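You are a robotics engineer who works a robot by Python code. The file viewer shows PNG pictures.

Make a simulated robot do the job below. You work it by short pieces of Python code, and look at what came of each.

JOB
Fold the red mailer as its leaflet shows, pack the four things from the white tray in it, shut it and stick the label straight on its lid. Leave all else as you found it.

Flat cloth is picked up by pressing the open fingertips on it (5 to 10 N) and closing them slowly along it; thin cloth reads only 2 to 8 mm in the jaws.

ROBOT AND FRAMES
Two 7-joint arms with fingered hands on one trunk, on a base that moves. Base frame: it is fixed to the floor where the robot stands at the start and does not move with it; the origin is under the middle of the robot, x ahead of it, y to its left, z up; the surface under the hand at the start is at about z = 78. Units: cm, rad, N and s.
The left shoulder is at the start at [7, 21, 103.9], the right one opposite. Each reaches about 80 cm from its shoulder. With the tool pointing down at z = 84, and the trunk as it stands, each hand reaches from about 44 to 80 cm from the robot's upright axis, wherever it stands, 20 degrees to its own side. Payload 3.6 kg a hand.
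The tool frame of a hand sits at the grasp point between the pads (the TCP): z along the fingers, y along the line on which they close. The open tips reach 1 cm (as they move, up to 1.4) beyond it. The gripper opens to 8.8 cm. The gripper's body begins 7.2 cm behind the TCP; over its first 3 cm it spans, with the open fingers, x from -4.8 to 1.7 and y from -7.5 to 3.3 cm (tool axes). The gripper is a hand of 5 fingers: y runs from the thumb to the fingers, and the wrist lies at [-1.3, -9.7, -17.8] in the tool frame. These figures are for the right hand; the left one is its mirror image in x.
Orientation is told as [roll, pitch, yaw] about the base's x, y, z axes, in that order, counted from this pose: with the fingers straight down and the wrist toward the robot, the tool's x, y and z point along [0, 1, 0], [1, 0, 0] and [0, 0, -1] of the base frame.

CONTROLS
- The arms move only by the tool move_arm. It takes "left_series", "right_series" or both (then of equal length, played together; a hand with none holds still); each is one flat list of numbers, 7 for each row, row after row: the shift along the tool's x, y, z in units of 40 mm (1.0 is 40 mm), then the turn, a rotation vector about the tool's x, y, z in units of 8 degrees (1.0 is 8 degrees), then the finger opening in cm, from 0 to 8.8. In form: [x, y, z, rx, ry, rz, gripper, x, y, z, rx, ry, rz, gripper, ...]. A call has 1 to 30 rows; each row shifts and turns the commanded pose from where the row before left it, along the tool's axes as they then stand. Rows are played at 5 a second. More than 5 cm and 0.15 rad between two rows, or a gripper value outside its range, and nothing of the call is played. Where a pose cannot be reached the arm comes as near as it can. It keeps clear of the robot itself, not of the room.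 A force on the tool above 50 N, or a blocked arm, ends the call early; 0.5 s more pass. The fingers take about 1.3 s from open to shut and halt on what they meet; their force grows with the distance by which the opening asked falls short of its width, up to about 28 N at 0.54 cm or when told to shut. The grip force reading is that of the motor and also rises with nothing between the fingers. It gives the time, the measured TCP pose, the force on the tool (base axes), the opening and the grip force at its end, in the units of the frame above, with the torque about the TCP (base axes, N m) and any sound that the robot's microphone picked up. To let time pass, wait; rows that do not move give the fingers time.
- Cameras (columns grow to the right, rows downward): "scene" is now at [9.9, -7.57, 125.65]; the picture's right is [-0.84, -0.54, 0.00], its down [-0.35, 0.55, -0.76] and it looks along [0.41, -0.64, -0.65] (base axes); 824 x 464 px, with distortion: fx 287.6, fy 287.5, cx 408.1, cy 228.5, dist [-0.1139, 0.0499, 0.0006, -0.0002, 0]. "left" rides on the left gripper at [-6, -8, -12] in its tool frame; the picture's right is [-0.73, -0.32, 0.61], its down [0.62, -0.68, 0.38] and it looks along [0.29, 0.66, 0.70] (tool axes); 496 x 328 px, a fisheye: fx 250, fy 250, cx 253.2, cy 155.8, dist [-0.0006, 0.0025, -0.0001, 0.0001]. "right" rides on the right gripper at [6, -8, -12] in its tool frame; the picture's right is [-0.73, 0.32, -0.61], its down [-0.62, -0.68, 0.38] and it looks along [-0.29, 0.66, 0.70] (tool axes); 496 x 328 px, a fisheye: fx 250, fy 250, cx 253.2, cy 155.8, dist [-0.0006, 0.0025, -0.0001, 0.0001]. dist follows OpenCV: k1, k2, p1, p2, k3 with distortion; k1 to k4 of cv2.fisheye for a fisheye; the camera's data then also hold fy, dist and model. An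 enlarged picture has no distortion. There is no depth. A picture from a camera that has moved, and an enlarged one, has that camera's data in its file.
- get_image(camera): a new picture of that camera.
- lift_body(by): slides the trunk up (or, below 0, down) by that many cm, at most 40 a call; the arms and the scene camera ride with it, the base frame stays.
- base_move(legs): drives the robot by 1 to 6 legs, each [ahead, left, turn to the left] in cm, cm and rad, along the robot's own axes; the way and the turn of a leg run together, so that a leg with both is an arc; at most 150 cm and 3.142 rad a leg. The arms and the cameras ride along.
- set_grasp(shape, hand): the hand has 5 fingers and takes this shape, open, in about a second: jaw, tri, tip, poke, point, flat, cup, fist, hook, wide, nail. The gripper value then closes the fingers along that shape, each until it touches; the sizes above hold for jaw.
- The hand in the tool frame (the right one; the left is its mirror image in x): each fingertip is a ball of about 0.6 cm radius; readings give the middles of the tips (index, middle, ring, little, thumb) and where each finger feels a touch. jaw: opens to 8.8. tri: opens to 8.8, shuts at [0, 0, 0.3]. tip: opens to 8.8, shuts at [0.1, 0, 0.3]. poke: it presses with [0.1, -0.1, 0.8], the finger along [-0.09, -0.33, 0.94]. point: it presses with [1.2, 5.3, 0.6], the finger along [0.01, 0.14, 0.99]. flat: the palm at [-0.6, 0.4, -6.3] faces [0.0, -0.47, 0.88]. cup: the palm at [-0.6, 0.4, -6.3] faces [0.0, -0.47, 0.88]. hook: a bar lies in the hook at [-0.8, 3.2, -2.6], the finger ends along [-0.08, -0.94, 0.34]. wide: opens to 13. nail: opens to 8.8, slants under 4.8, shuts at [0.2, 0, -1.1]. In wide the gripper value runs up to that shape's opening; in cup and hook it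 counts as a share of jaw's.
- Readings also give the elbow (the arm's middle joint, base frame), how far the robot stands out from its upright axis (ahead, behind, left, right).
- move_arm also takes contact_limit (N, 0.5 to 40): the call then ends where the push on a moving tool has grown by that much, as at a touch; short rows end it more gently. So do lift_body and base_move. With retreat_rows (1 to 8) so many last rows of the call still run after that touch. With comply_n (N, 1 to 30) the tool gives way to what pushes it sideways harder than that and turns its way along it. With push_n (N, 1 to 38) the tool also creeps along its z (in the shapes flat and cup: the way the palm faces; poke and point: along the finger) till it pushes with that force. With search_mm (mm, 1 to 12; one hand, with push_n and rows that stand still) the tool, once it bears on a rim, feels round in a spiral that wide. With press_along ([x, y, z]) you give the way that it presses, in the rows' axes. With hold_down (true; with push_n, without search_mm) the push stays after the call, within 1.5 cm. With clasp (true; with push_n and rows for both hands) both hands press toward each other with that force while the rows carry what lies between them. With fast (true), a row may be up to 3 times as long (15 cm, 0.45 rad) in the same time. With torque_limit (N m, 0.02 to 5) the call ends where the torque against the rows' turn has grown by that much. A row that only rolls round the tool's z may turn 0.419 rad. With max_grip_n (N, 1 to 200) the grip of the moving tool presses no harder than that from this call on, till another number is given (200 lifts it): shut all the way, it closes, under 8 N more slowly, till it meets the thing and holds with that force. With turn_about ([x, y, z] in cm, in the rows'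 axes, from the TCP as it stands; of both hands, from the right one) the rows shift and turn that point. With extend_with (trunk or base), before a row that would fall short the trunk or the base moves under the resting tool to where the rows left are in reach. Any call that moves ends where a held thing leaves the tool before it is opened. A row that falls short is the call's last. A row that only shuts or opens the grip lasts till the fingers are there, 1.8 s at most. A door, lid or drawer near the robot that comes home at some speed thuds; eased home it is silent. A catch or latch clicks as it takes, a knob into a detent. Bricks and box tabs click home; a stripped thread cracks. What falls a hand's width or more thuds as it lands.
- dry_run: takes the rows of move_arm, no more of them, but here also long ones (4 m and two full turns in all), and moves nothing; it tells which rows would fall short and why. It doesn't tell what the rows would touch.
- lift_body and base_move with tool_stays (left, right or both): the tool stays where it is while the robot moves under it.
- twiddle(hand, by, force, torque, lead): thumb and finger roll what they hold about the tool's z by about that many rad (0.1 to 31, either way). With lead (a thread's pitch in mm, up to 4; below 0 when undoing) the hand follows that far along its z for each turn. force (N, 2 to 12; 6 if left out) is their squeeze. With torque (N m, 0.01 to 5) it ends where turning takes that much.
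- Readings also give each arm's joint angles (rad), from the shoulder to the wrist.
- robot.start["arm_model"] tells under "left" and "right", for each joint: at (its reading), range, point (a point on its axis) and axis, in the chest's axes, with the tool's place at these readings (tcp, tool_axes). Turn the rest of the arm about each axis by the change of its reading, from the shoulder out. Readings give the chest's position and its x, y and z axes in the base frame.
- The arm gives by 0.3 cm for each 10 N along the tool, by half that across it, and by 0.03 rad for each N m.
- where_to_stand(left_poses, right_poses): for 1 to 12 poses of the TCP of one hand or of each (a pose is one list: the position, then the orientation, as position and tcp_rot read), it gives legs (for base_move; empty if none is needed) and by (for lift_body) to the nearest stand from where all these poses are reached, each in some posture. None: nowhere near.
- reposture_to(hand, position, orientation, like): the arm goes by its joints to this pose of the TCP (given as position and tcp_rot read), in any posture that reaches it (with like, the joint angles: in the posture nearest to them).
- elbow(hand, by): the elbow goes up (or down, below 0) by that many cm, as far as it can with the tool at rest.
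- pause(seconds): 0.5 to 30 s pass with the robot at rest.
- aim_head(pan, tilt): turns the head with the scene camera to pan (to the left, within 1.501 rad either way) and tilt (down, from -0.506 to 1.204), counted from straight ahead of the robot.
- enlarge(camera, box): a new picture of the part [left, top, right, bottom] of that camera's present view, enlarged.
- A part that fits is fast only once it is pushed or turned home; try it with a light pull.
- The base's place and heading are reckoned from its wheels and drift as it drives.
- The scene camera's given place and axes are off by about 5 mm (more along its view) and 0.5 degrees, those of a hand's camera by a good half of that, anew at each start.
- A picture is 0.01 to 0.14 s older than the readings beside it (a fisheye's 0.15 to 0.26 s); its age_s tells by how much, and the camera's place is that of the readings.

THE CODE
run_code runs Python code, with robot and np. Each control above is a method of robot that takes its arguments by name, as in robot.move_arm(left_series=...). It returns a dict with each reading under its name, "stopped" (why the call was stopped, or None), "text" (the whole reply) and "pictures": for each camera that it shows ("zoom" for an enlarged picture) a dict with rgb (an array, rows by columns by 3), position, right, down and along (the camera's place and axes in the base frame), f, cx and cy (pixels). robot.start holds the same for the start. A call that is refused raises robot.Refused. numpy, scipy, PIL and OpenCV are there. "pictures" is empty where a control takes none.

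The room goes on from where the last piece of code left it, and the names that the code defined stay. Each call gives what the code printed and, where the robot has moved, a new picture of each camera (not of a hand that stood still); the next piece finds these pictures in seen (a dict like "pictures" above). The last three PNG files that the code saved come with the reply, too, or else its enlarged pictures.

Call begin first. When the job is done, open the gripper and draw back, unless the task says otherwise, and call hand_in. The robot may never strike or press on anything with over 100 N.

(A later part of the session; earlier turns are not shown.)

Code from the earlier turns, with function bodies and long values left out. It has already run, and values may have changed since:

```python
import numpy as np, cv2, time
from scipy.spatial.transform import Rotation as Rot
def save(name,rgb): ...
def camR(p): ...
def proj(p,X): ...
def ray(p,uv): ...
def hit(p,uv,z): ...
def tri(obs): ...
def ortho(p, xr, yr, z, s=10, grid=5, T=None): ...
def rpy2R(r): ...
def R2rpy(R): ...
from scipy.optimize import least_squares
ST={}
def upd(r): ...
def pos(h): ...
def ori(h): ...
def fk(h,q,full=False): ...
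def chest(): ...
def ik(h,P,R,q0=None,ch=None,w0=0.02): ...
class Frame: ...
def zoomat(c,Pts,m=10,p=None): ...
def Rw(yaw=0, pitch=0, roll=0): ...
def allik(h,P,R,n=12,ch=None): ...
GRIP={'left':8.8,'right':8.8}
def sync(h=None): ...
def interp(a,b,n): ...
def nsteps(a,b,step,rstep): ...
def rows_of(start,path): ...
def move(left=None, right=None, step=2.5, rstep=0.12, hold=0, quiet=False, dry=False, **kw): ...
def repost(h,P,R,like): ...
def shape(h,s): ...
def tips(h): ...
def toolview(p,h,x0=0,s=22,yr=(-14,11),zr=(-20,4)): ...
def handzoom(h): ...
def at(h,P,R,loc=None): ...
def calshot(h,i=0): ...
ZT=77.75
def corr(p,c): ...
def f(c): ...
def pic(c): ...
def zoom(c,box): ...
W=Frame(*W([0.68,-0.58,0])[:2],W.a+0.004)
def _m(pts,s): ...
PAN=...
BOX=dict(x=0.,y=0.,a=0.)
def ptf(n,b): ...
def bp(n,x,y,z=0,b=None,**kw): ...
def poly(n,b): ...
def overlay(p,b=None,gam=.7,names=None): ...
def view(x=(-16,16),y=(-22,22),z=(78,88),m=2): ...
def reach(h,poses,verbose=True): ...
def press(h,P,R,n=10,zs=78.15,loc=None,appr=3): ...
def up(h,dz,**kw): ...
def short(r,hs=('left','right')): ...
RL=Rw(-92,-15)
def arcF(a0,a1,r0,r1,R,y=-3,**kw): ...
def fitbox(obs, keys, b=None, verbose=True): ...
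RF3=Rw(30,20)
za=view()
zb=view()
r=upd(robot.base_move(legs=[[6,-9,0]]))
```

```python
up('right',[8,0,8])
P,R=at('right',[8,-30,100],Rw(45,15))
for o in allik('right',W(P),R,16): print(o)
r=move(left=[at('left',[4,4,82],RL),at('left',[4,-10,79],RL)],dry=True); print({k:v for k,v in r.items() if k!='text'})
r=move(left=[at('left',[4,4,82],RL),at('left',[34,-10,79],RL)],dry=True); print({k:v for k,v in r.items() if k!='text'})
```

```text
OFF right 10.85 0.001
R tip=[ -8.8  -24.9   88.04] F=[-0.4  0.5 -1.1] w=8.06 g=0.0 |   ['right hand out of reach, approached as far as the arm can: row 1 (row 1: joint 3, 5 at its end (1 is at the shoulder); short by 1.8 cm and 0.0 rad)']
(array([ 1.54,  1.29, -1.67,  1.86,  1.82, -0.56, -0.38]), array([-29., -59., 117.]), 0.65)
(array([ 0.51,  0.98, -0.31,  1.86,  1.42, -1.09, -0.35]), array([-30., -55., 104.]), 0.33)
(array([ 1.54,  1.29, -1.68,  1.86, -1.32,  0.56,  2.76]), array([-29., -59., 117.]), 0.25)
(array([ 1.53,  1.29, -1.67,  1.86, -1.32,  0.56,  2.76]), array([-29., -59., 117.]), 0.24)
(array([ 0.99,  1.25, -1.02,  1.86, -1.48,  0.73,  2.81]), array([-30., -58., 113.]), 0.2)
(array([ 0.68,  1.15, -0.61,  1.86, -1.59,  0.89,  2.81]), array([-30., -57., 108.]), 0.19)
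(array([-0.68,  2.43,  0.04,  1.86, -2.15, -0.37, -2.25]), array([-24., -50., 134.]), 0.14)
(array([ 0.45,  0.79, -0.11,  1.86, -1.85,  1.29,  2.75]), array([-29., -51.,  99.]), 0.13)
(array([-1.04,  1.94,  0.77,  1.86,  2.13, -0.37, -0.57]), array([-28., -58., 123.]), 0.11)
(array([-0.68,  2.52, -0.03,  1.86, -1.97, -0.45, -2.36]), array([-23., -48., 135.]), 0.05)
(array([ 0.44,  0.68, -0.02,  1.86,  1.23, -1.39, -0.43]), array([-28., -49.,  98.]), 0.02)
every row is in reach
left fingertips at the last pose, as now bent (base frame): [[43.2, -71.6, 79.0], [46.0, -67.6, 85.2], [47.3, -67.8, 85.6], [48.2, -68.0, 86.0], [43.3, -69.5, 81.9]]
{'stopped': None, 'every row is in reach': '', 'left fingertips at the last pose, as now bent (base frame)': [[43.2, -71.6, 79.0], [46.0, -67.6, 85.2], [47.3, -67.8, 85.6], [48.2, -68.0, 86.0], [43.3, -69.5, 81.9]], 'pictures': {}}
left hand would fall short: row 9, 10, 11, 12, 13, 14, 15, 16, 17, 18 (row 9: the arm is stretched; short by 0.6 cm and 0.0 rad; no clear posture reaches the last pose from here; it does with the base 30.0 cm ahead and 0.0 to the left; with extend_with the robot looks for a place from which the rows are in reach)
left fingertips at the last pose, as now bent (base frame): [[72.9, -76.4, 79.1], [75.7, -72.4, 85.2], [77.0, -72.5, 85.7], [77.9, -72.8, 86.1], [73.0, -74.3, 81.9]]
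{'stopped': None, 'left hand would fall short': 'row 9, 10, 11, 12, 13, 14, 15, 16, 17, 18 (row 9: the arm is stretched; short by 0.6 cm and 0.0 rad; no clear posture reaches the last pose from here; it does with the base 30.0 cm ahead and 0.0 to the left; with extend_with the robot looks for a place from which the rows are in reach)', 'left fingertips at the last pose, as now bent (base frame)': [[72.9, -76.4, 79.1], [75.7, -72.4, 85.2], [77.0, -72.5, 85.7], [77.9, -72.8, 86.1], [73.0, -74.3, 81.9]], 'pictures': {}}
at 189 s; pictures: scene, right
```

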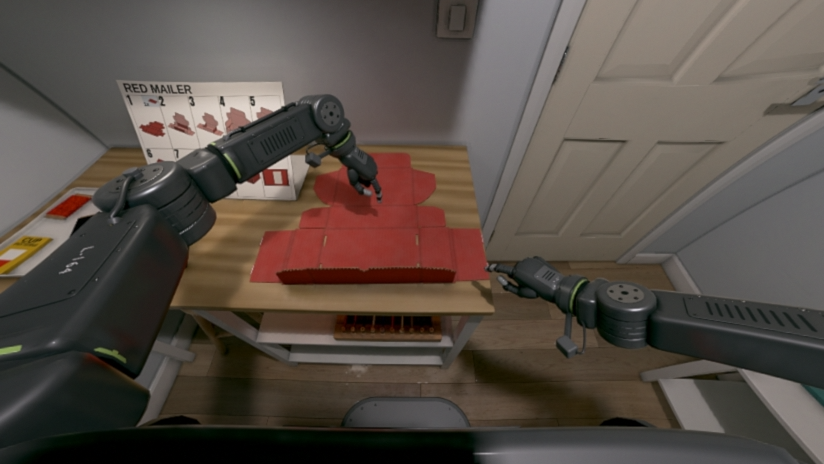

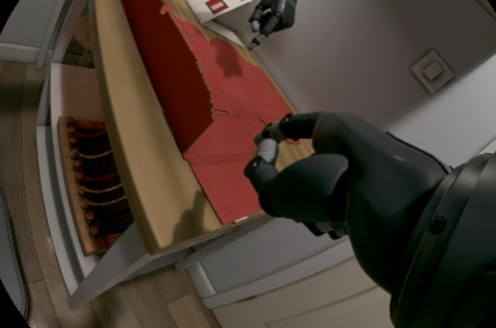

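```python
class Stop(Exception): pass
_move=move
def move(left=None,right=None,check=True,**kw):
    if check and not kw.get('dry'):
        import io,contextlib
        k2={k:kw[k] for k in('step','rstep') if k in kw}
        with contextlib.redirect_stdout(io.StringIO()): r=_move(left,right,dry=True,**k2)
        if 'every row is in reach' not in r['text'] or 'fall short' in r['text']:
            raise Stop([l[:420] for l in r['text'].split('\n') if 'short' in l])
    return _move(left,right,**kw)
def jpath(h,q1,n=9):
    q0=np.array(ST[h+'_joint angles']); c,C=chest()
    for t in np.linspace(0,1,n):
        p,R,pts=fk(h,q0+(q1-q0)*t,True); print(np.round(W.inv(C@p+c)),np.round(W.inv(C@pts[5]+c)),np.round(W.inv(C@pts[3]+c)))
upd(robot.lift_body(by=10)); sync()
P,R=at('right',[5,-32,106],Rw(45,15)); q,e=ik('right',W(P),R,[1,1.2,-1.0,1.9,1.6,-.75,-.35]); print(q,e); jpath('right',q)
repost('right',P,R,q)
upd(robot.lift_body(by=-12)); sync()
```

```text
[ 0.85235884  1.36097567 -1.04181842  1.91888372  1.73720709 -0.5879873
 -0.45670681] 1.7802530693036398e-05
[-12. -29.  97.] [-22. -39. 111.] [-35. -60. 127.]
[ -9. -28.  99.] [-20. -39. 111.] [-34. -60. 126.]
[ -7. -27. 100.] [-18. -40. 112.] [-34. -60. 126.]
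[ -6. -27. 102.] [-15. -41. 113.] [-33. -60. 126.]
[ -4. -27. 103.] [-13. -42. 114.] [-33. -60. 125.]
[ -3. -28. 104.] [-11. -43. 115.] [-33. -60. 125.]
[ -1. -30. 104.] [ -9. -44. 116.] [-33. -59. 124.]
[  1. -33. 104.] [ -8. -45. 118.] [-33. -59. 124.]
[  2. -36. 105.] [ -7. -47. 119.] [-33. -59. 123.]
R tip=[  4.97 -31.83 105.95] F=[ 0.3 -0.8  0.1] w=8.06 g=0.0 |   
[0.852, 1.365, -1.038, 1.93, 1.735, -0.586, -0.454]
at 196 s; pictures: scene, right, left
```

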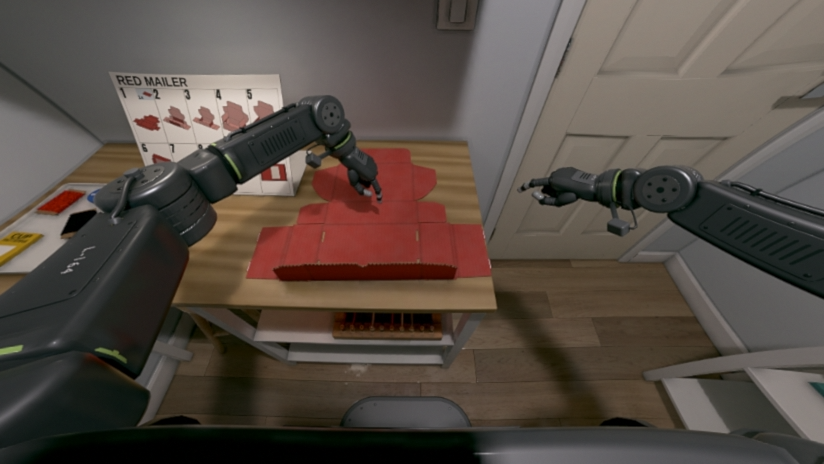

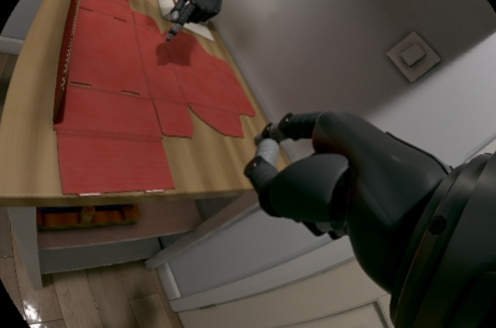

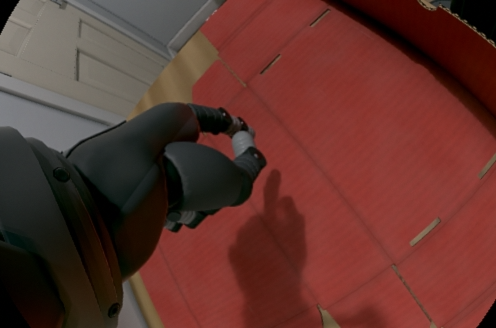

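```python
RL=Rw(-65,-10)
press('left',[3,2],RL,5)
r=up('left',[0,-5,0],step=.5)
BOX.update(y=-5)
save('a.png',overlay(view(x=(-16,38),y=(-34,26),z=(78,))))
```

```text
L tip=[ 2.94  1.58 78.78] F=[-0.3 -0.   1.3] w=0.02 g=0.1 T=[[-1.18, 5.33, 0.45], None, None, None, None] |  STOP:stopped in row 5 (left hand): the force on the tool changed by as much as was asked; the c 
pressed left [ 2.94  1.58 78.78] [ 3.01  1.82 78.94] [-0.6  2.4  5.5]
L tip=[ 2.91 -2.95 78.84] F=[-0.7  2.   6.1] w=8.06 g=0.0 T=[[-1.04, 5.58, 0.51], None, None, None, None] |
at 203 s; pictures: scene, left, a.png
```

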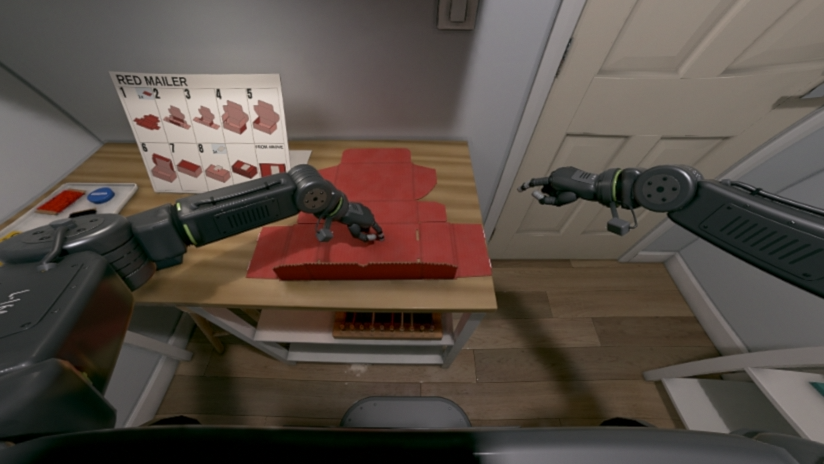

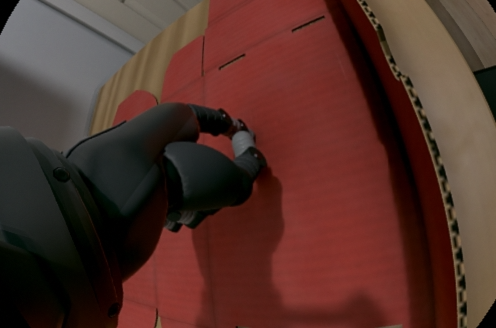

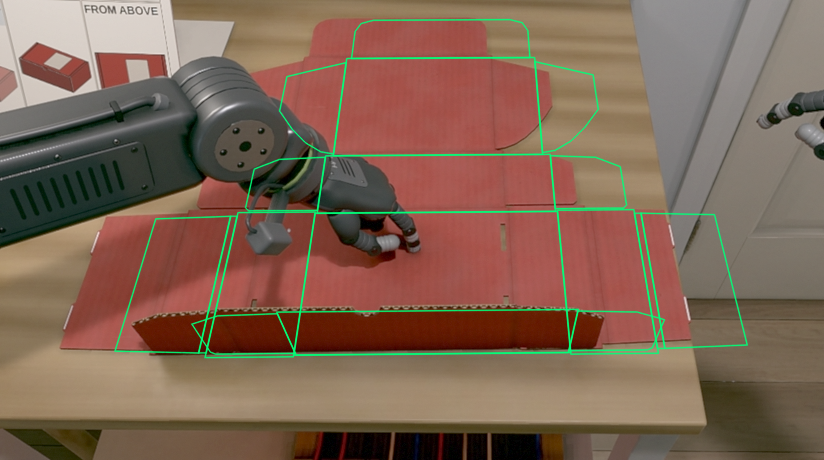

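```python
up('left',2,quiet=True); sync()
RL=Rw(-75,15)
press('left',[4,3],RL,5)
r=up('left',[0,-4,0],step=.5)
BOX.update(y=-4)
save('a.png',overlay(view(x=(-16,38),y=(-34,26),z=(78,))))
```

```text
L tip=[ 4.28  2.82 78.73] F=[ 0.6 -0.5  0.6] w=0.00 g=0.1 T=[[-1.08, 5.16, 0.36], None, None, None, None] |  STOP:stopped in row 5 (left hand): the force on the tool changed by as much as was asked; the c 
pressed left [ 4.28  2.82 78.73] [ 4.12  3.01 78.6 ] [0.3 3.1 4.9]
L tip=[ 4.22 -0.97 78.72] F=[0.  1.6 6.2] w=0.00 g=0.0 T=[[-1.18, 5.15, 0.28], None, None, None, None] |
at 211 s; pictures: scene, left, a.png
```

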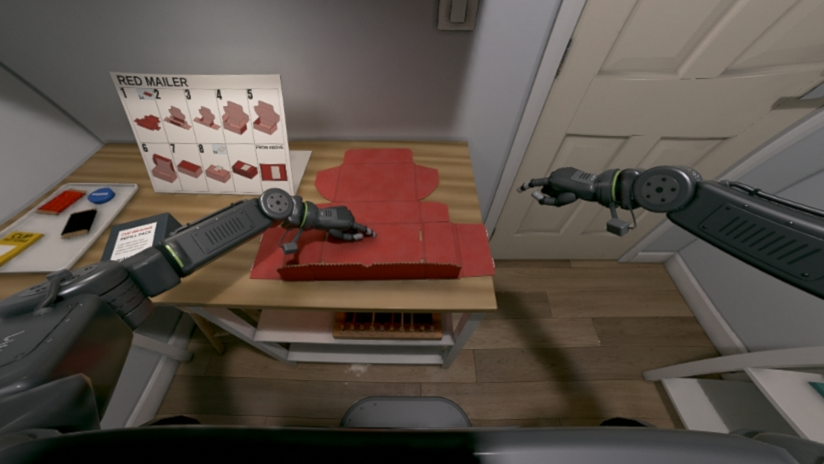

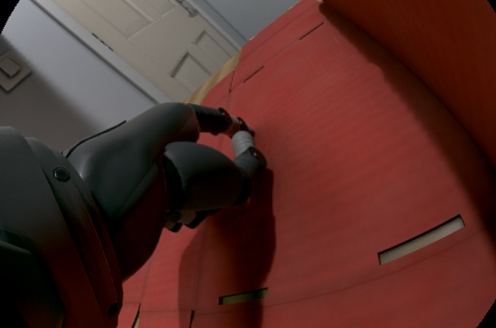

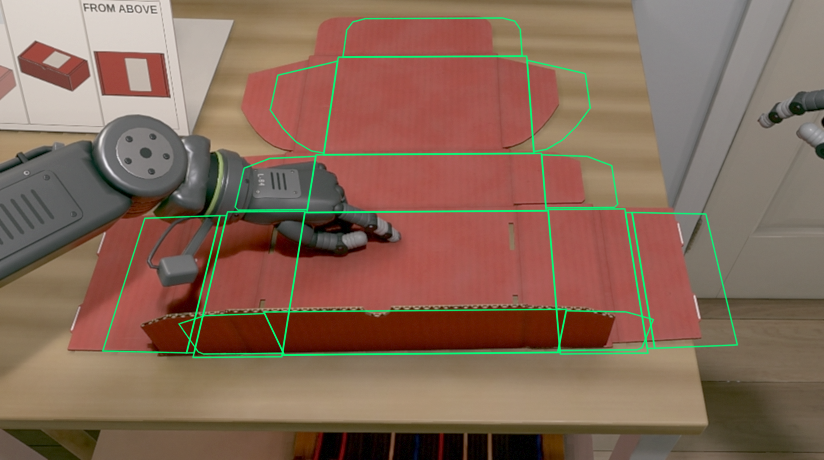

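```python
up('left',3,quiet=True); sync()
BOX.update(y=-0.8)
RL=Rw(-55,0)
move(left=[at('left',[9.0,20.2,83],RL),at('left',[9.0,20.2,79.5],RL)])
r=move(left=[at('left',[9.0,20.2,77.8],RL)],step=.25,contact_limit=1.5)
r=up('left',[0,-5.5,0],step=.5,contact_limit=6)
BOX.update(y=-4.8)
save('a.png',overlay(view(x=(-16,38),y=(-34,26),z=(78,))))
```

```text
L tip=[ 9.04 19.72 79.78] F=[-0.7 -0.4 -0.1] w=8.06 g=0.1 |   
L tip=[ 9.2  20.05 78.36] F=[-0.8 -0.2  1.5] w=0.00 g=0.0 T=[[-1.18, 5.32, 0.4], None, None, None, None] |  STOP:stopped in row 7 (left hand): the force on the tool changed by as much as was asked; the c 
L tip=[ 9.13 14.3  78.42] F=[0.1 1.6 2.5] w=8.07 g=0.1 T=[[-1.33, 5.49, 0.46], None, None, None, None] |
at 220 s; pictures: scene, left, a.png
```

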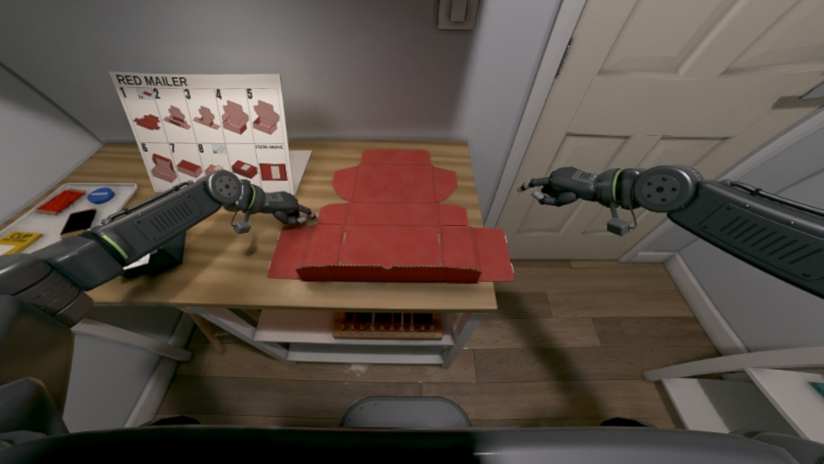

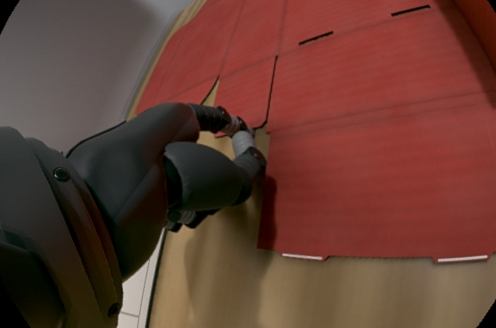

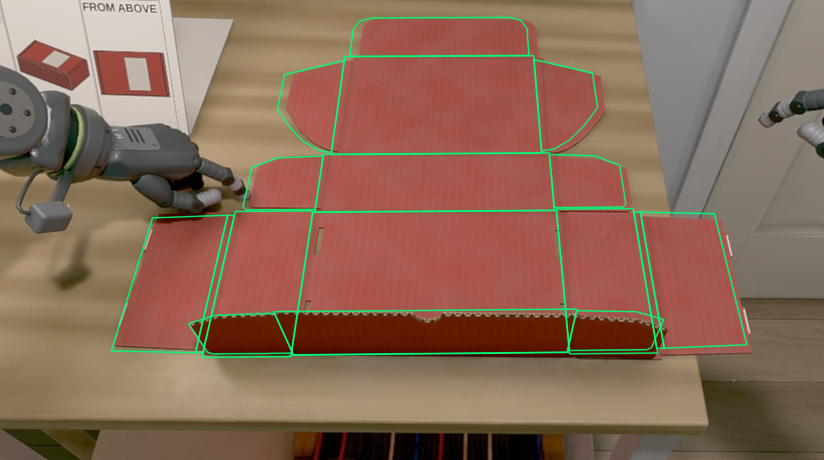

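```python
from scipy.optimize import minimize
def masks(p):
    a=p['rgb'].astype(float)+1; r,g,b=a[...,0],a[...,1],a[...,2]
    red=(g/r<0.55)&(r>45); wood=(g/r>0.62)&(b/r<0.72)&(r>50)
    return red,wood
def render(p,b,sh):
    m=np.zeros(sh,np.uint8)
    for n in PAN:
        uv=proj(p,W(poly(n,b))); cv2.fillPoly(m,[np.clip(uv*16,-1e5,1e5).astype(np.int32)],255,cv2.LINE_AA,4)
    return m/255.
def autofit(ps,keys,b=None):
    b=dict(BOX if b is None else b); ps=ps if isinstance(ps,list) else [ps]; M=[masks(p) for p in ps]
    sc=np.array([0.5 if k in 'xyz' else (1.5 if k in('a','rx','ry') else 5) for k in keys]); v0=np.array([b.get(k,0.) for k in keys])
    def f(v):
        bb=dict(b,**dict(zip(keys,v0+v*sc))); c=0
        for p,(red,wood) in zip(ps,M):
            m=render(p,bb,red.shape); c+=(1-m[red]).sum()+m[wood].sum()
        return c
    n=len(keys); s=minimize(f,np.zeros(n),method='Nelder-Mead',options=dict(initial_simplex=np.r_[np.zeros((1,n)),np.eye(n)],xatol=.02,fatol=2,maxfev=150*n))
    o={k:round(float(v),2) for k,v in zip(keys,v0+s.x*sc)}; print('fit',o,round(s.fun)); return dict(b,**o)
r=up('left',[0,-6,0],step=.5,contact_limit=6)
up('left',[0,1,3],quiet=True); sync()
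z=view(x=(-16,38),y=(-42,18),z=(78,))
BOX.update(y=-11,a=-1); BOX=autofit(z,['x','y','a','F'])
save('a.png',overlay(z))
```

```text
L tip=[ 9.26  8.04 78.79] F=[-0.8 -0.3  2.1] w=0.00 g=0.0 T=[[-1.58, 5.99, 0.15], None, None, None, None] |   
fit {'x': -0.75, 'y': -10.81, 'a': -2.76, 'F': 99.19} 4534
at 224 s; pictures: scene, left, a.png
```

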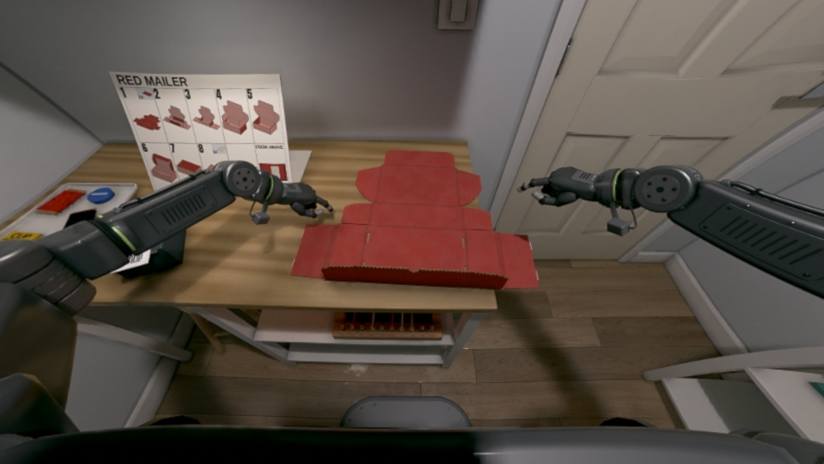

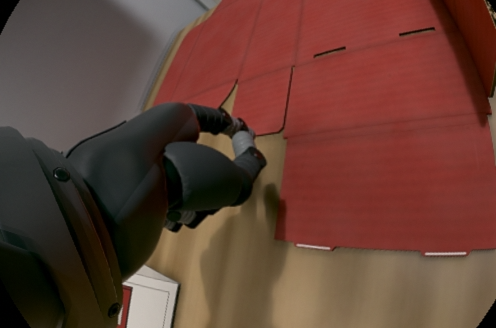

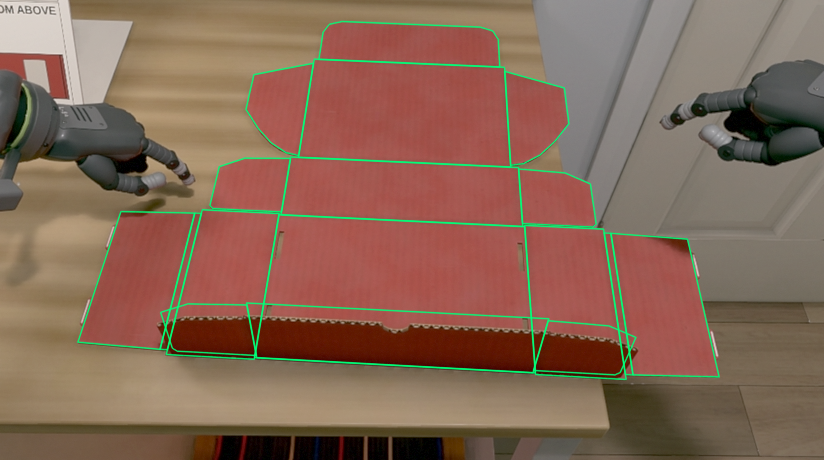

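```python
BOX['F']=90
print(W.inv(hit(z,[[557,145],[607,410],[300,424]],ZT)))
up('left',10,quiet=True); up('right',10,quiet=True)
upd(robot.lift_body(by=-10)); sync()
RL=Rw(-40,5)
P=bp('base',23,18.9); print(P)
move(left=[at('left',[P[0],P[1],83],RL),at('left',[P[0],P[1],79.5],RL)])
r=move(left=[at('left',[P[0],P[1],77.8],RL)],step=.25,contact_limit=1.5)
r=up('left',[0.5,-8.5,0],step=.5,contact_limit=6)
up('left',[0,1,3],quiet=True); sync()
z=view(x=(-16,38),y=(-46,18),z=(78,))
BOX.update(y=-13,a=-15); BOX=autofit(z,['x','y','a'])
save('a.png',overlay(z))
```

```text
[[ 17.03920663 -27.86823623  77.75      ]
 [-12.17304152 -28.10816118  77.75      ]
 [-13.61027336  -2.77811782  77.75      ]]
[23.13340143  6.96056938 77.9       ]
L tip=[23.17  6.73 79.33] F=[ 0.1 -0.3 -0.4] w=0.00 g=0.1 |   
L tip=[23.29  6.81 78.42] F=[0.5 1.  0.6] w=0.00 g=0.0 T=[[-1.1, 5.23, 0.51], None, None, None, None] |  STOP:stopped in row 7 (left hand): the force on the tool changed by as much as was asked; the c 
L tip=[23.71 -1.77 78.37] F=[-0.8  2.2  2. ] w=0.00 g=0.0 T=[[-1.24, 5.51, 0.39], None, None, None, None] |   
fit {'x': -1.9, 'y': -14.08, 'a': -13.39} 3742
at 238 s; pictures: scene, left, a.png
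```

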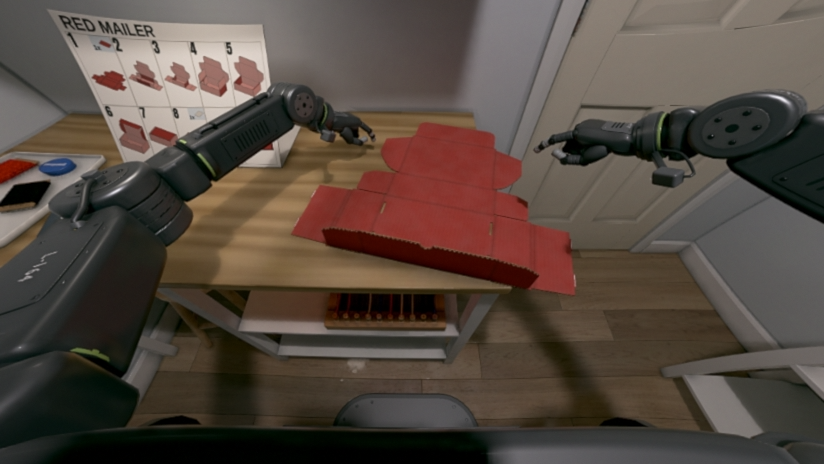

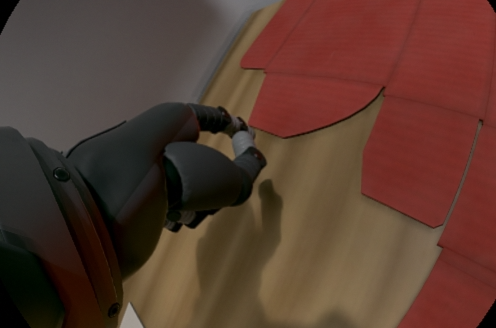

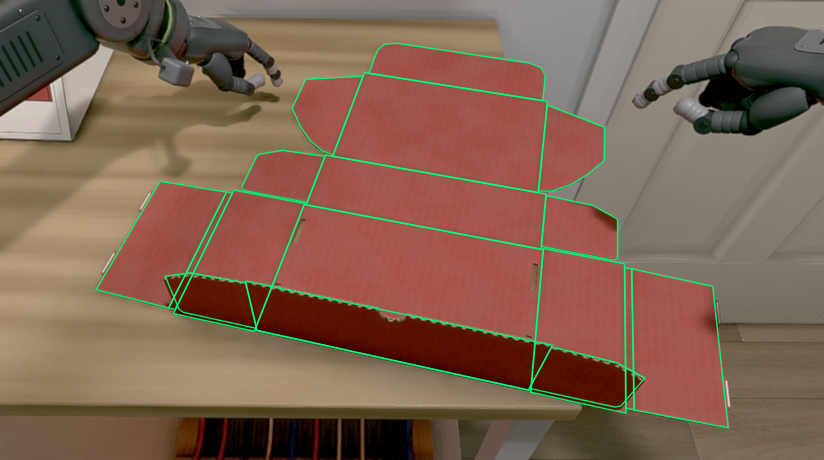

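```python
lib6=r'''
def chain(name,pts,rs,n=3):
    o=[]
    for i in range(len(pts)-1):
        for t in np.arange(n)/n: o.append((name+str(i),np.array(pts[i])*(1-t)+np.array(pts[i+1])*t,rs[i]*(1-t)+rs[i+1]*t))
    o.append((name+'T',np.array(pts[-1],float),rs[-1])); return o
KN={'i':(0.8,2.9,-6.5),'m':(-0.9,3.0,-6.6),'r':(-2.4,2.7,-6.8),'l':(-3.9,2.0,-7.2)}
def hmodel(sh,w=8.8):
    o=[('palm',np.array([x,y,z]),1.35) for x in(.5,-1.4,-3.3) for y,z in((2.1,-7.3),(.4,-8.5),(-1.5,-9.8),(.6,-6.9),(-1.5,-8.2),(-3.3,-9.6))]
    o+=[('flange',np.array([-1.3,-4.6,-12.2]),3.2),('link',np.array([-1.3,-7.2,-15]),3.2),('wrist',np.array([-1.3,-9.7,-17.8]),4.2),('cam',np.array([6,-8.3,-12.5]),2.0),('cam',np.array([3.5,-6.5,-12]),.8)]
    tb=(1.0,-1.8,-7.2); F=[.7,.65,.62,.58]
    def curl(k):
        x,y,z=KN[k]; dz={'m':0,'r':-.5,'l':-1.3}[k]; return chain(k,[KN[k],(x,2.6,-2.6+dz),(x+.1,.3,-2.7+dz),(x+.2,-.5,-4.6+dz/2)],F)
    if sh=='point':
        o+=chain('i',[KN['i'],(1,4.6,-2.9),(1.1,5.1,-1.2),(1.13,5.14,0)],F)+curl('m')+curl('r')+curl('l')+chain('t',[tb,(1.6,-1.1,-4.3),(1.6,1.1,-2.2),(1.5,2.6,-2.2)],[1.1,.95,.72,.7])
    elif sh=='poke':
        o+=chain('i',[KN['i'],(.5,1.6,-2.5),(.3,.9,-.9),(.18,-.06,.22)],F)+curl('m')+curl('r')+curl('l')+chain('t',[tb,(.9,-3,-4.3),(.7,-1.5,-1.9),(.44,-.38,-3.2)],[1.1,.95,.72,.7])
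    elif sh=='flat':
        for k,t in zip('imrl',[(1.03,7.75,-1.68),(-.87,8.88,-1.59),(-2.72,8.17,-2.02),(-4.6,6.42,-3.07)]): o+=chain(k,[KN[k],t],[.7,.58],6)
        o+=chain('t',[tb,(2.6,.8,-5.6),(3.54,4.74,-3.82)],[1.1,.95,.7],4)
    else:
        h=w/2+.6; k_=w/8.8
        for k,x,z in zip('imrl',(.5,-.9,-2.3,-3.6),(.24,.3,0,-1.3)):
            if (sh in('tip','nail') and k!='i') or (sh=='tri' and k in'rl'): o+=curl(k)
            else: o+=chain(k,[KN[k],(x,2.3+2.6*k_+(.5 if k=='m' else 0),z-3.1),(x,h+.9-.7*k_,z-1.2),(x,h,z)],F)
        o+=chain('t',[tb,(.4,-2.7-.9*k_,-4),(.1,-h-.9+1.0*k_,-1.2),(0,-h,.15)],[1.1,.95,.72,.7])
    return o
def pdist(P,n,b):
    R,t=ptf(n,b); L=(P-t)@R; c=np.array(PAN[n][3],np.float32)
    d=np.array([max(0,-cv2.pointPolygonTest(c,(float(x),float(y)),True)) for x,y in L[:,:2]])
    return np.hypot(d,L[:,2])-.15
def clear(h,pose,b=None,sh=None,w=None,lim=1.0,show=True,skip=()):
    b=BOX if b is None else b; M=hmodel(sh or ST[h+'_shape'],GRIP[h] if w is None else w); P,R=pose[:2]
    L=np.array([m[1] for m in M],float)*np.array([-1 if h=='left' else 1,1,1]); r=np.array([m[2] for m in M]); X=L@(W.R.T@R).T+np.asarray(P); out=[]
    for n in list(PAN)+['table']:
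        if n in skip: continue
        if n=='table': d=np.linalg.norm(np.maximum(np.c_[-13.8-X[:,0],-28-X[:,1],X[:,2]-ZT],0),axis=1)-r
        else: d=pdist(X,n,b)-r
        seen_={}
        for i in np.argsort(d):
            if d[i]<lim and M[i][0] not in seen_ and len(seen_)<3: seen_[M[i][0]]=round(float(d[i]),1)
        if seen_: out.append((n,seen_))
    if show: print('  ',out)
    return out
def Rb(yaw=0,pitch=0,roll=0): return Rw(yaw+BOX['a'],pitch,roll)
def rotW(axis,deg,R): return Rot.from_rotvec(W.R@np.array(axis,float)/np.linalg.norm(axis)*np.radians(deg)).as_matrix()@R
def bax(v): return Rot.from_euler('z',BOX['a'],degrees=True).apply(v)
'''
open('lib6.py','w').write(lib6); exec(lib6)
FT={'right':np.array([-0.87,8.88,-1.59]),'left':np.array([0.87,8.88,-1.59])}
hold=at('left',bp('base',2,-1,.75),Rb(-55,8)); clear('left',hold,dict(BOX,B=90))
def spat(a,y=-10.2,d=-.8,x=24.5,roll=None):
    R=rotW(bax([0,-1,0]),a*.5 if roll is None else roll,Rb(70,48)); return at('right',bp('lid',x,y,d,B=a),R,FT['right'])
for a,y,d in[(0,-20,-2),(0,-10.2,-2),(0,-10.2,-.8),(15,-9.5,-.8),(30,-8,-.8),(50,-8,-.8),(70,-8,-.8)]:
    p=spat(a,y,d); print(a,np.round(p[0],1),reach('right',[p],False)); clear('right',p,dict(BOX,B=a),'flat')
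```

```text
[('base', {'iT': 0.0, 'i2': 0.4}), ('table', {'iT': 0.3, 'i2': 0.7})]
0 [ 14.  -42.7  68.2] [(2.29, [0.84, 0.54, -0.5, 0.19, 2.37, -1.38, -2.06])]
   []
0 [ 16.2 -33.2  68.2] [(0.77, [0.88, 0.4, -0.61, 0.19, 2.45, -1.27, -2.08])]
   [('table', {'iT': 0.7})]
0 [ 16.2 -33.2  69.4] [(0.31, [0.9, 0.41, -0.65, 0.19, 2.48, -1.29, -2.06])]
   [('lid', {'mT': 0.1, 'm0': 0.3, 'rT': 0.4}), ('wR', {'m0': 0.2, 'rT': 0.3, 'r0': 0.4}), ('table', {'iT': 0.7})]
15 [ 17.  -32.6  73.6] [(0.0, [0.74, 0.48, -0.39, 0.61, 2.26, -1.17, -1.96])]
   [('lid', {'mT': 0.1, 'm0': 0.2, 'rT': 0.5}), ('wR', {'palm': 0.1, 'm0': 0.2, 'rT': 0.5})]
30 [ 16.9 -31.1  77.6] [(0.0, [0.65, 0.55, -0.4, 0.91, 2.31, -1.03, -1.95])]
   [('lid', {'tT': 0.0, 'mT': 0.1, 'm0': 0.1}), ('wR', {'palm': -0.6, 'i0': -0.0, 'tT': 0.1})]
50 [ 14.8 -30.6  82.3] [(0.0, [0.51, 0.59, -0.27, 1.21, 2.24, -0.96, -1.95])]
   [('lid', {'tT': -0.7, 'i0': -0.3, 't1': -0.3}), ('IR', {'cam': 0.8}), ('wR', {'palm': -1.4, 'i0': -0.8, 't1': -0.7})]
70 [ 11.4 -29.8  85.8] [(0.0, [0.36, 0.64, -0.2, 1.48, 2.27, -0.88, -2.03])]
   [('lid', {'i0': -0.7, 'iT': -0.5, 'm0': -0.2}), ('wR', {'palm': -1.1, 't1': -1.1, 'm0': -0.7})]
at 238 s; pictures: none, as the robot has not moved
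```

```python
move(left=[at('left',bp('base',2,-1,16),Rb(-55,8))],quiet=True); up('right',8,quiet=True)
upd(robot.lift_body(by=-8)); sync()
press('left',bp('base',2,-1)[:2],Rb(-55,8),12)
shape('right','flat'); GRIP['right']=8.8
p0=spat(0,-21,8,x=23.5); move(right=[p0]); sync('right')
move(right=[spat(0,-21,-2.2,x=23.5),spat(0,-10.8,-2.2,x=23.5)],step=1.5,contact_limit=4)
print(ST['right_joint angles'],tips('right'))
save('a.png',overlay(view(x=(-16,38),y=(-46,18),z=(78,))))
```

```text
L tip=[ -0.42 -16.08  78.77] F=[1.2 0.4 1.5] w=0.00 g=0.0 T=[[-1.19, 5.27, 0.51], None, None, None, None] |  STOP:stopped in row 6 (left hand): the force on the tool changed by as much as was asked; the c 
pressed left [ -0.42 -16.08  78.77] [ -0.33 -16.21  78.64] [-1.   4.5 11.5]
R tip=[ 13.92 -39.49  85.46] F=[-0.5  0.9 -0.4] w=0.00 g=0.0 |   
R tip=[ 16.38 -29.76  75.4 ] F=[1.1 0.8 0.3] w=0.00 g=0.1 |   
[0.679, 0.646, -0.56, 0.885, 2.407, -1.03, -1.724] [[ 16.37629386 -29.75863386  75.39564311]
 [ 18.48350729 -30.12006725  75.71676222]
 [ 19.53830836 -31.73875745  75.49896249]
 [ 20.06862681 -34.4846438   74.84110953]
 [ 12.48175517 -31.44617283  74.1892101 ]]
at 260 s; pictures: scene, right, left, a.png
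```

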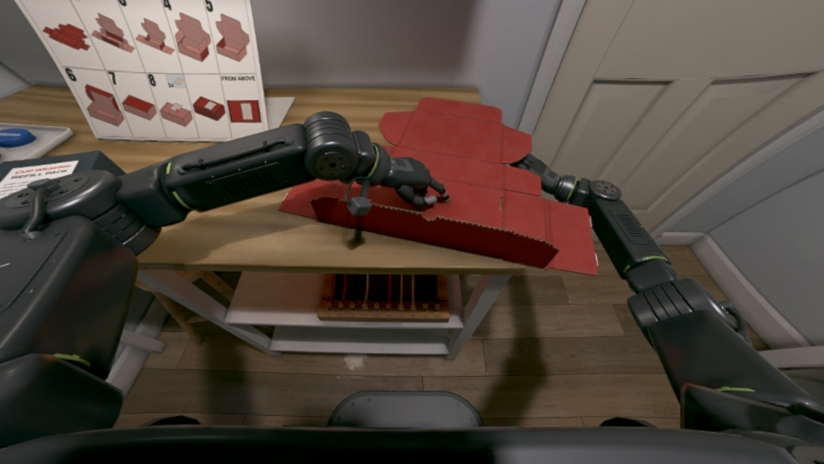

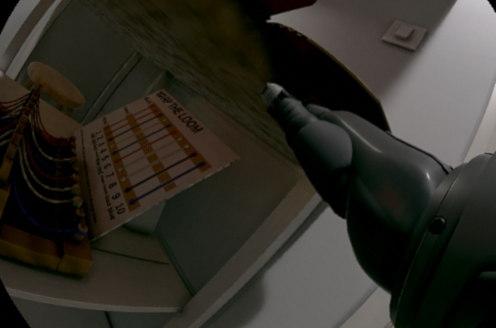

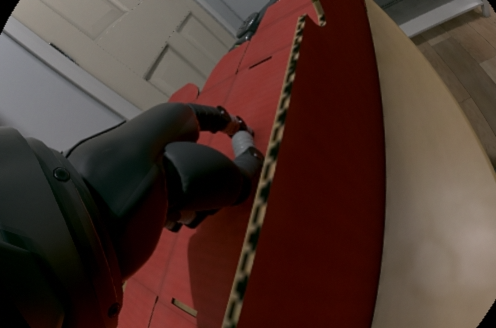

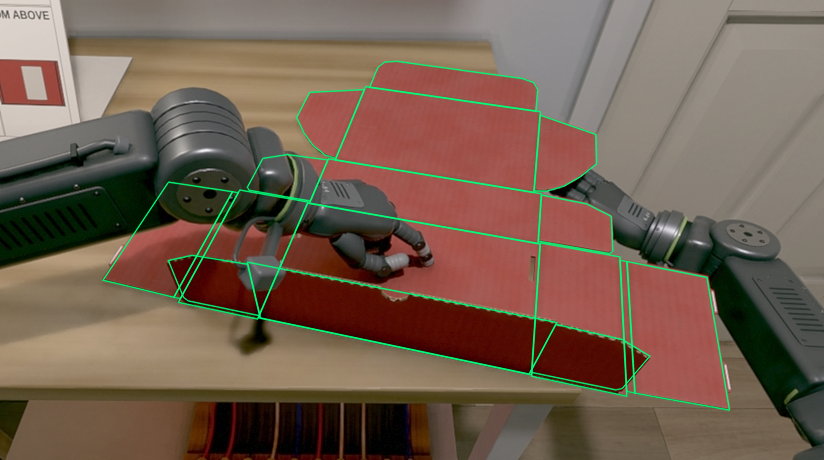

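```python
def spat(a,y=-10.2,d=-.8,x=24.5,roll=None,yaw=70):
    R=rotW(bax([0,-1,0]),a*.5 if roll is None else roll,Rb(yaw,48)); return at('right',bp('lid',x,y,d,B=a),R,FT['right'])
path=[spat(a,y,d,x,yaw=yw) for a,y,d,x,yw in[(0,-10.6,-.8,24,72),(8,-10.2,-.8,24,76),(16,-9,-.8,24,80),(25,-8,-.8,23.5,82),(35,-7,-.8,23,84)]]
for p,a in zip(path,(0,8,16,25,35)): clear('right',p,dict(BOX,B=a),lim=2.5,skip=('lid','wR'))
move(right=path,step=1.2,contact_limit=8)
short(upd(robot.pause(seconds=.5)))
z=view(x=(-16,38),y=(-46,18),z=(78,92))
b=autofit(z,['B','lid','wR'],dict(BOX,B=28,lid=12,wR=10))
save('a.png',overlay(z,b))
```

```text
[('table', {'iT': 1.1, 'mT': 1.4, 'i0': 2.1})]
   [('table', {'iT': 1.0, 'mT': 1.7, 'i0': 1.9})]
   [('table', {'iT': 2.3, 'tT': 2.4, 'i0': 2.5})]
   []
   [('B', {'tT': 2.0, 't1': 2.1}), ('eBR', {'t1': 2.3, 'tT': 2.4})]
R tip=[ 14.94 -26.19  85.29] F=[ 2.  -0.9 -3.1] w=8.06 g=0.1 T=[[1.24, 7.57, -3.6], None, None, None, None] |   
L tip=[ -0.25 -16.18  78.6 ] F=[-1.1  0.5 13.2] w=0.00 g=0.0 T=[[-1.33, 5.33, 0.41], None, None, None, None] | R tip=[ 14.88 -26.14  85.27] F=[ 1.2 -0.7 -2. ] w=8.06 g=0.0 T=[[1.29, 7.56, -3.49], None, None, None, None] |   
fit {'B': 30.73, 'lid': 9.71, 'wR': 6.75} 5305
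at 266 s; pictures: scene, right, left, a.png
```

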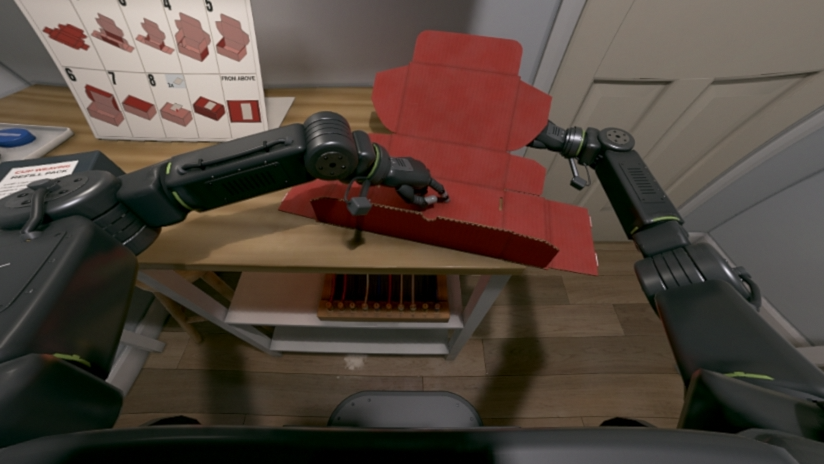

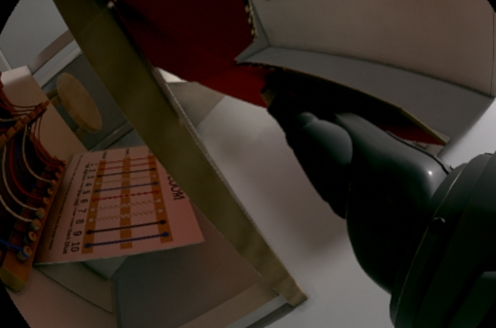

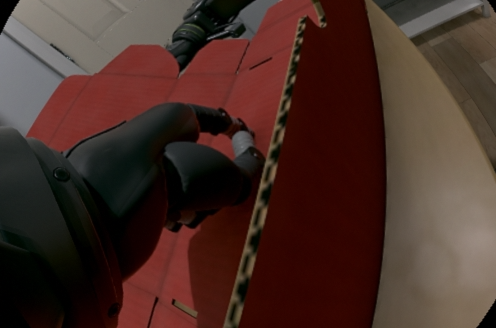

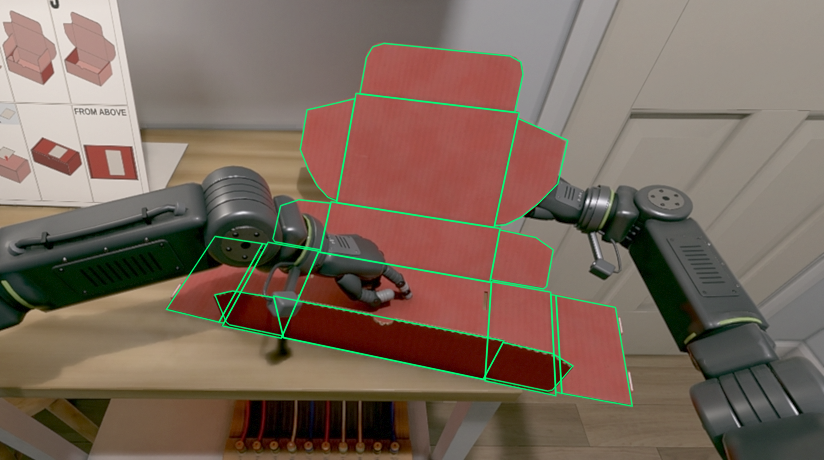

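```python
def spheres(h,pose,sh=None,w=None):
    M=hmodel(sh or ST[h+'_shape'],GRIP[h] if w is None else w); P,R=pose[:2]
    L=np.array([m[1] for m in M],float)*np.array([-1 if h=='left' else 1,1,1]); return L@(W.R.T@R).T+np.asarray(P),np.array([m[2] for m in M]),[m[0] for m in M]
def snug(h,pose,pans,b,sh=None,side=-1,gap=0):
    # shift along first panel's normal (from its outer side if side=-1) till the hand just touches
    n=ptf(pans[0],b)[0][:,2]*(-side); X,r,nm=spheres(h,pose,sh); s=-5.
    for it in range(40):
        d=min((pdist(X+s*n,p,b)-r).min() for p in pans)-gap
        if d<.02 or s>5: break
        s+=d*.9
    return (np.asarray(pose[0])+s*n,pose[1])
path=[]
for a,y,x,yw in[(40,-6,23,86),(50,-5,22.5,88),(60,-4,22,90),(70,-4,22,92),(80,-4,22,94),(90,-4,22,95),(97,-4,22,95)]:
    b=dict(BOX,B=a,lid=8,wR=5); p=snug('right',spat(a,y,-.8,x,roll=a*.55,yaw=yw),['lid','B'],b); path.append(p)
    print(a,reach('right',[p],False)); clear('right',p,b,lim=.6); clear('left',(W.inv(pos('left')),ori('left')),b,lim=2,skip=('base','table','F'))
move(right=path,dry=True)
```

```text
40 [(0.0, [0.9, 0.64, -0.59, 0.95, 2.33, -1.22, -1.86])]
   [('lid', {'tT': 0.0, 't1': 0.4}), ('wR', {'t1': 0.4, 'tT': 0.4, 'palm': 0.5})]
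   []
50 [(0.0, [0.88, 0.66, -0.59, 1.06, 2.31, -1.19, -1.89])]
   [('lid', {'tT': 0.0, 't1': 0.4})]
   []
60 [(0.0, [0.87, 0.68, -0.58, 1.16, 2.29, -1.17, -1.92])]
   [('lid', {'tT': 0.0, 't1': 0.4})]
   []
70 [(0.0, [0.86, 0.72, -0.56, 1.26, 2.27, -1.16, -1.94])]
   [('lid', {'tT': 0.0, 't1': 0.4})]
   []
80 [(0.0, [0.84, 0.76, -0.55, 1.36, 2.25, -1.14, -1.97])]
   [('lid', {'tT': 0.0, 't1': 0.5})]
   []
90 [(0.0, [0.8, 0.8, -0.52, 1.48, 2.23, -1.11, -1.99])]
   [('lid', {'tT': 0.0, 't1': 0.5})]
   []
97 [(0.0, [0.75, 0.83, -0.49, 1.57, 2.22, -1.07, -2.02])]
   [('lid', {'tT': 0.0, 't1': 0.5})]
   [('B', {'l1': 1.9, 'palm': 2.0}), ('lid', {'palm': 1.8})]
every row is in reach
right fingertips at the last pose, as now bent (base frame): [[41.6, -81.9, 91.1], [42.9, -81.2, 92.7], [43.8, -82.3, 94.1], [44.8, -84.7, 95.3], [40.0, -85.3, 88.7]]
at 266 s; pictures: scene
```

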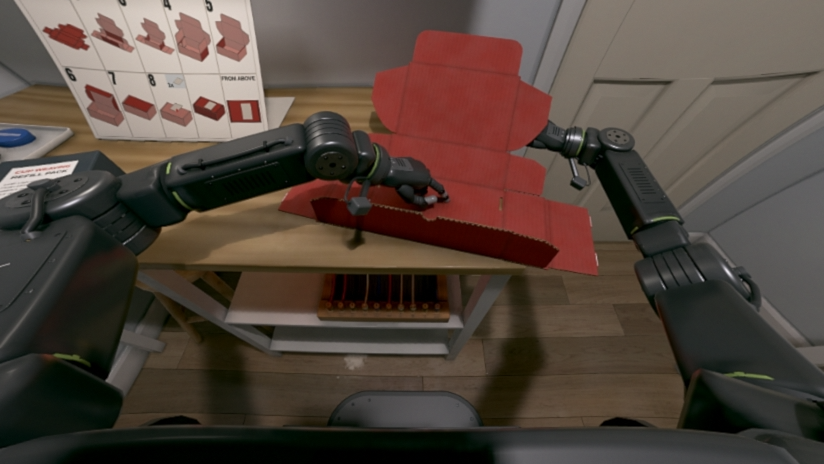

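```python
move(right=path,step=1.5,contact_limit=8)
short(upd(robot.pause(seconds=.5)))
z=view(x=(-16,12),y=(-44,14),z=(78,108))
b=autofit(z,['x','y','a','B','lid','wR'],dict(BOX,B=92,lid=12,wR=5))
save('a.png',overlay(z,b))
```

```text
R tip=[  3.86 -20.65  91.06] F=[ 1.2 -0.5 -0.8] w=0.02 g=0.1 T=[None, None, None, None, [4.09, 5.29, -4.14]] |   
L tip=[ -0.33 -16.29  78.69] F=[ 0.1  0.3 13.9] w=8.09 g=0.1 T=[[-1.42, 5.51, 0.26], None, None, None, None] | R tip=[  3.82 -20.7   91.11] F=[ 1.7 -0.4  0.5] w=0.02 g=0.1 T=[None, None, None, None, [4.0, 5.25, -4.04]] |   
fit {'x': -1.77, 'y': -14.08, 'a': -13.39, 'B': 91.68, 'lid': 12.08, 'wR': 6.58} 3997
at 272 s; pictures: scene, right, left, a.png
```

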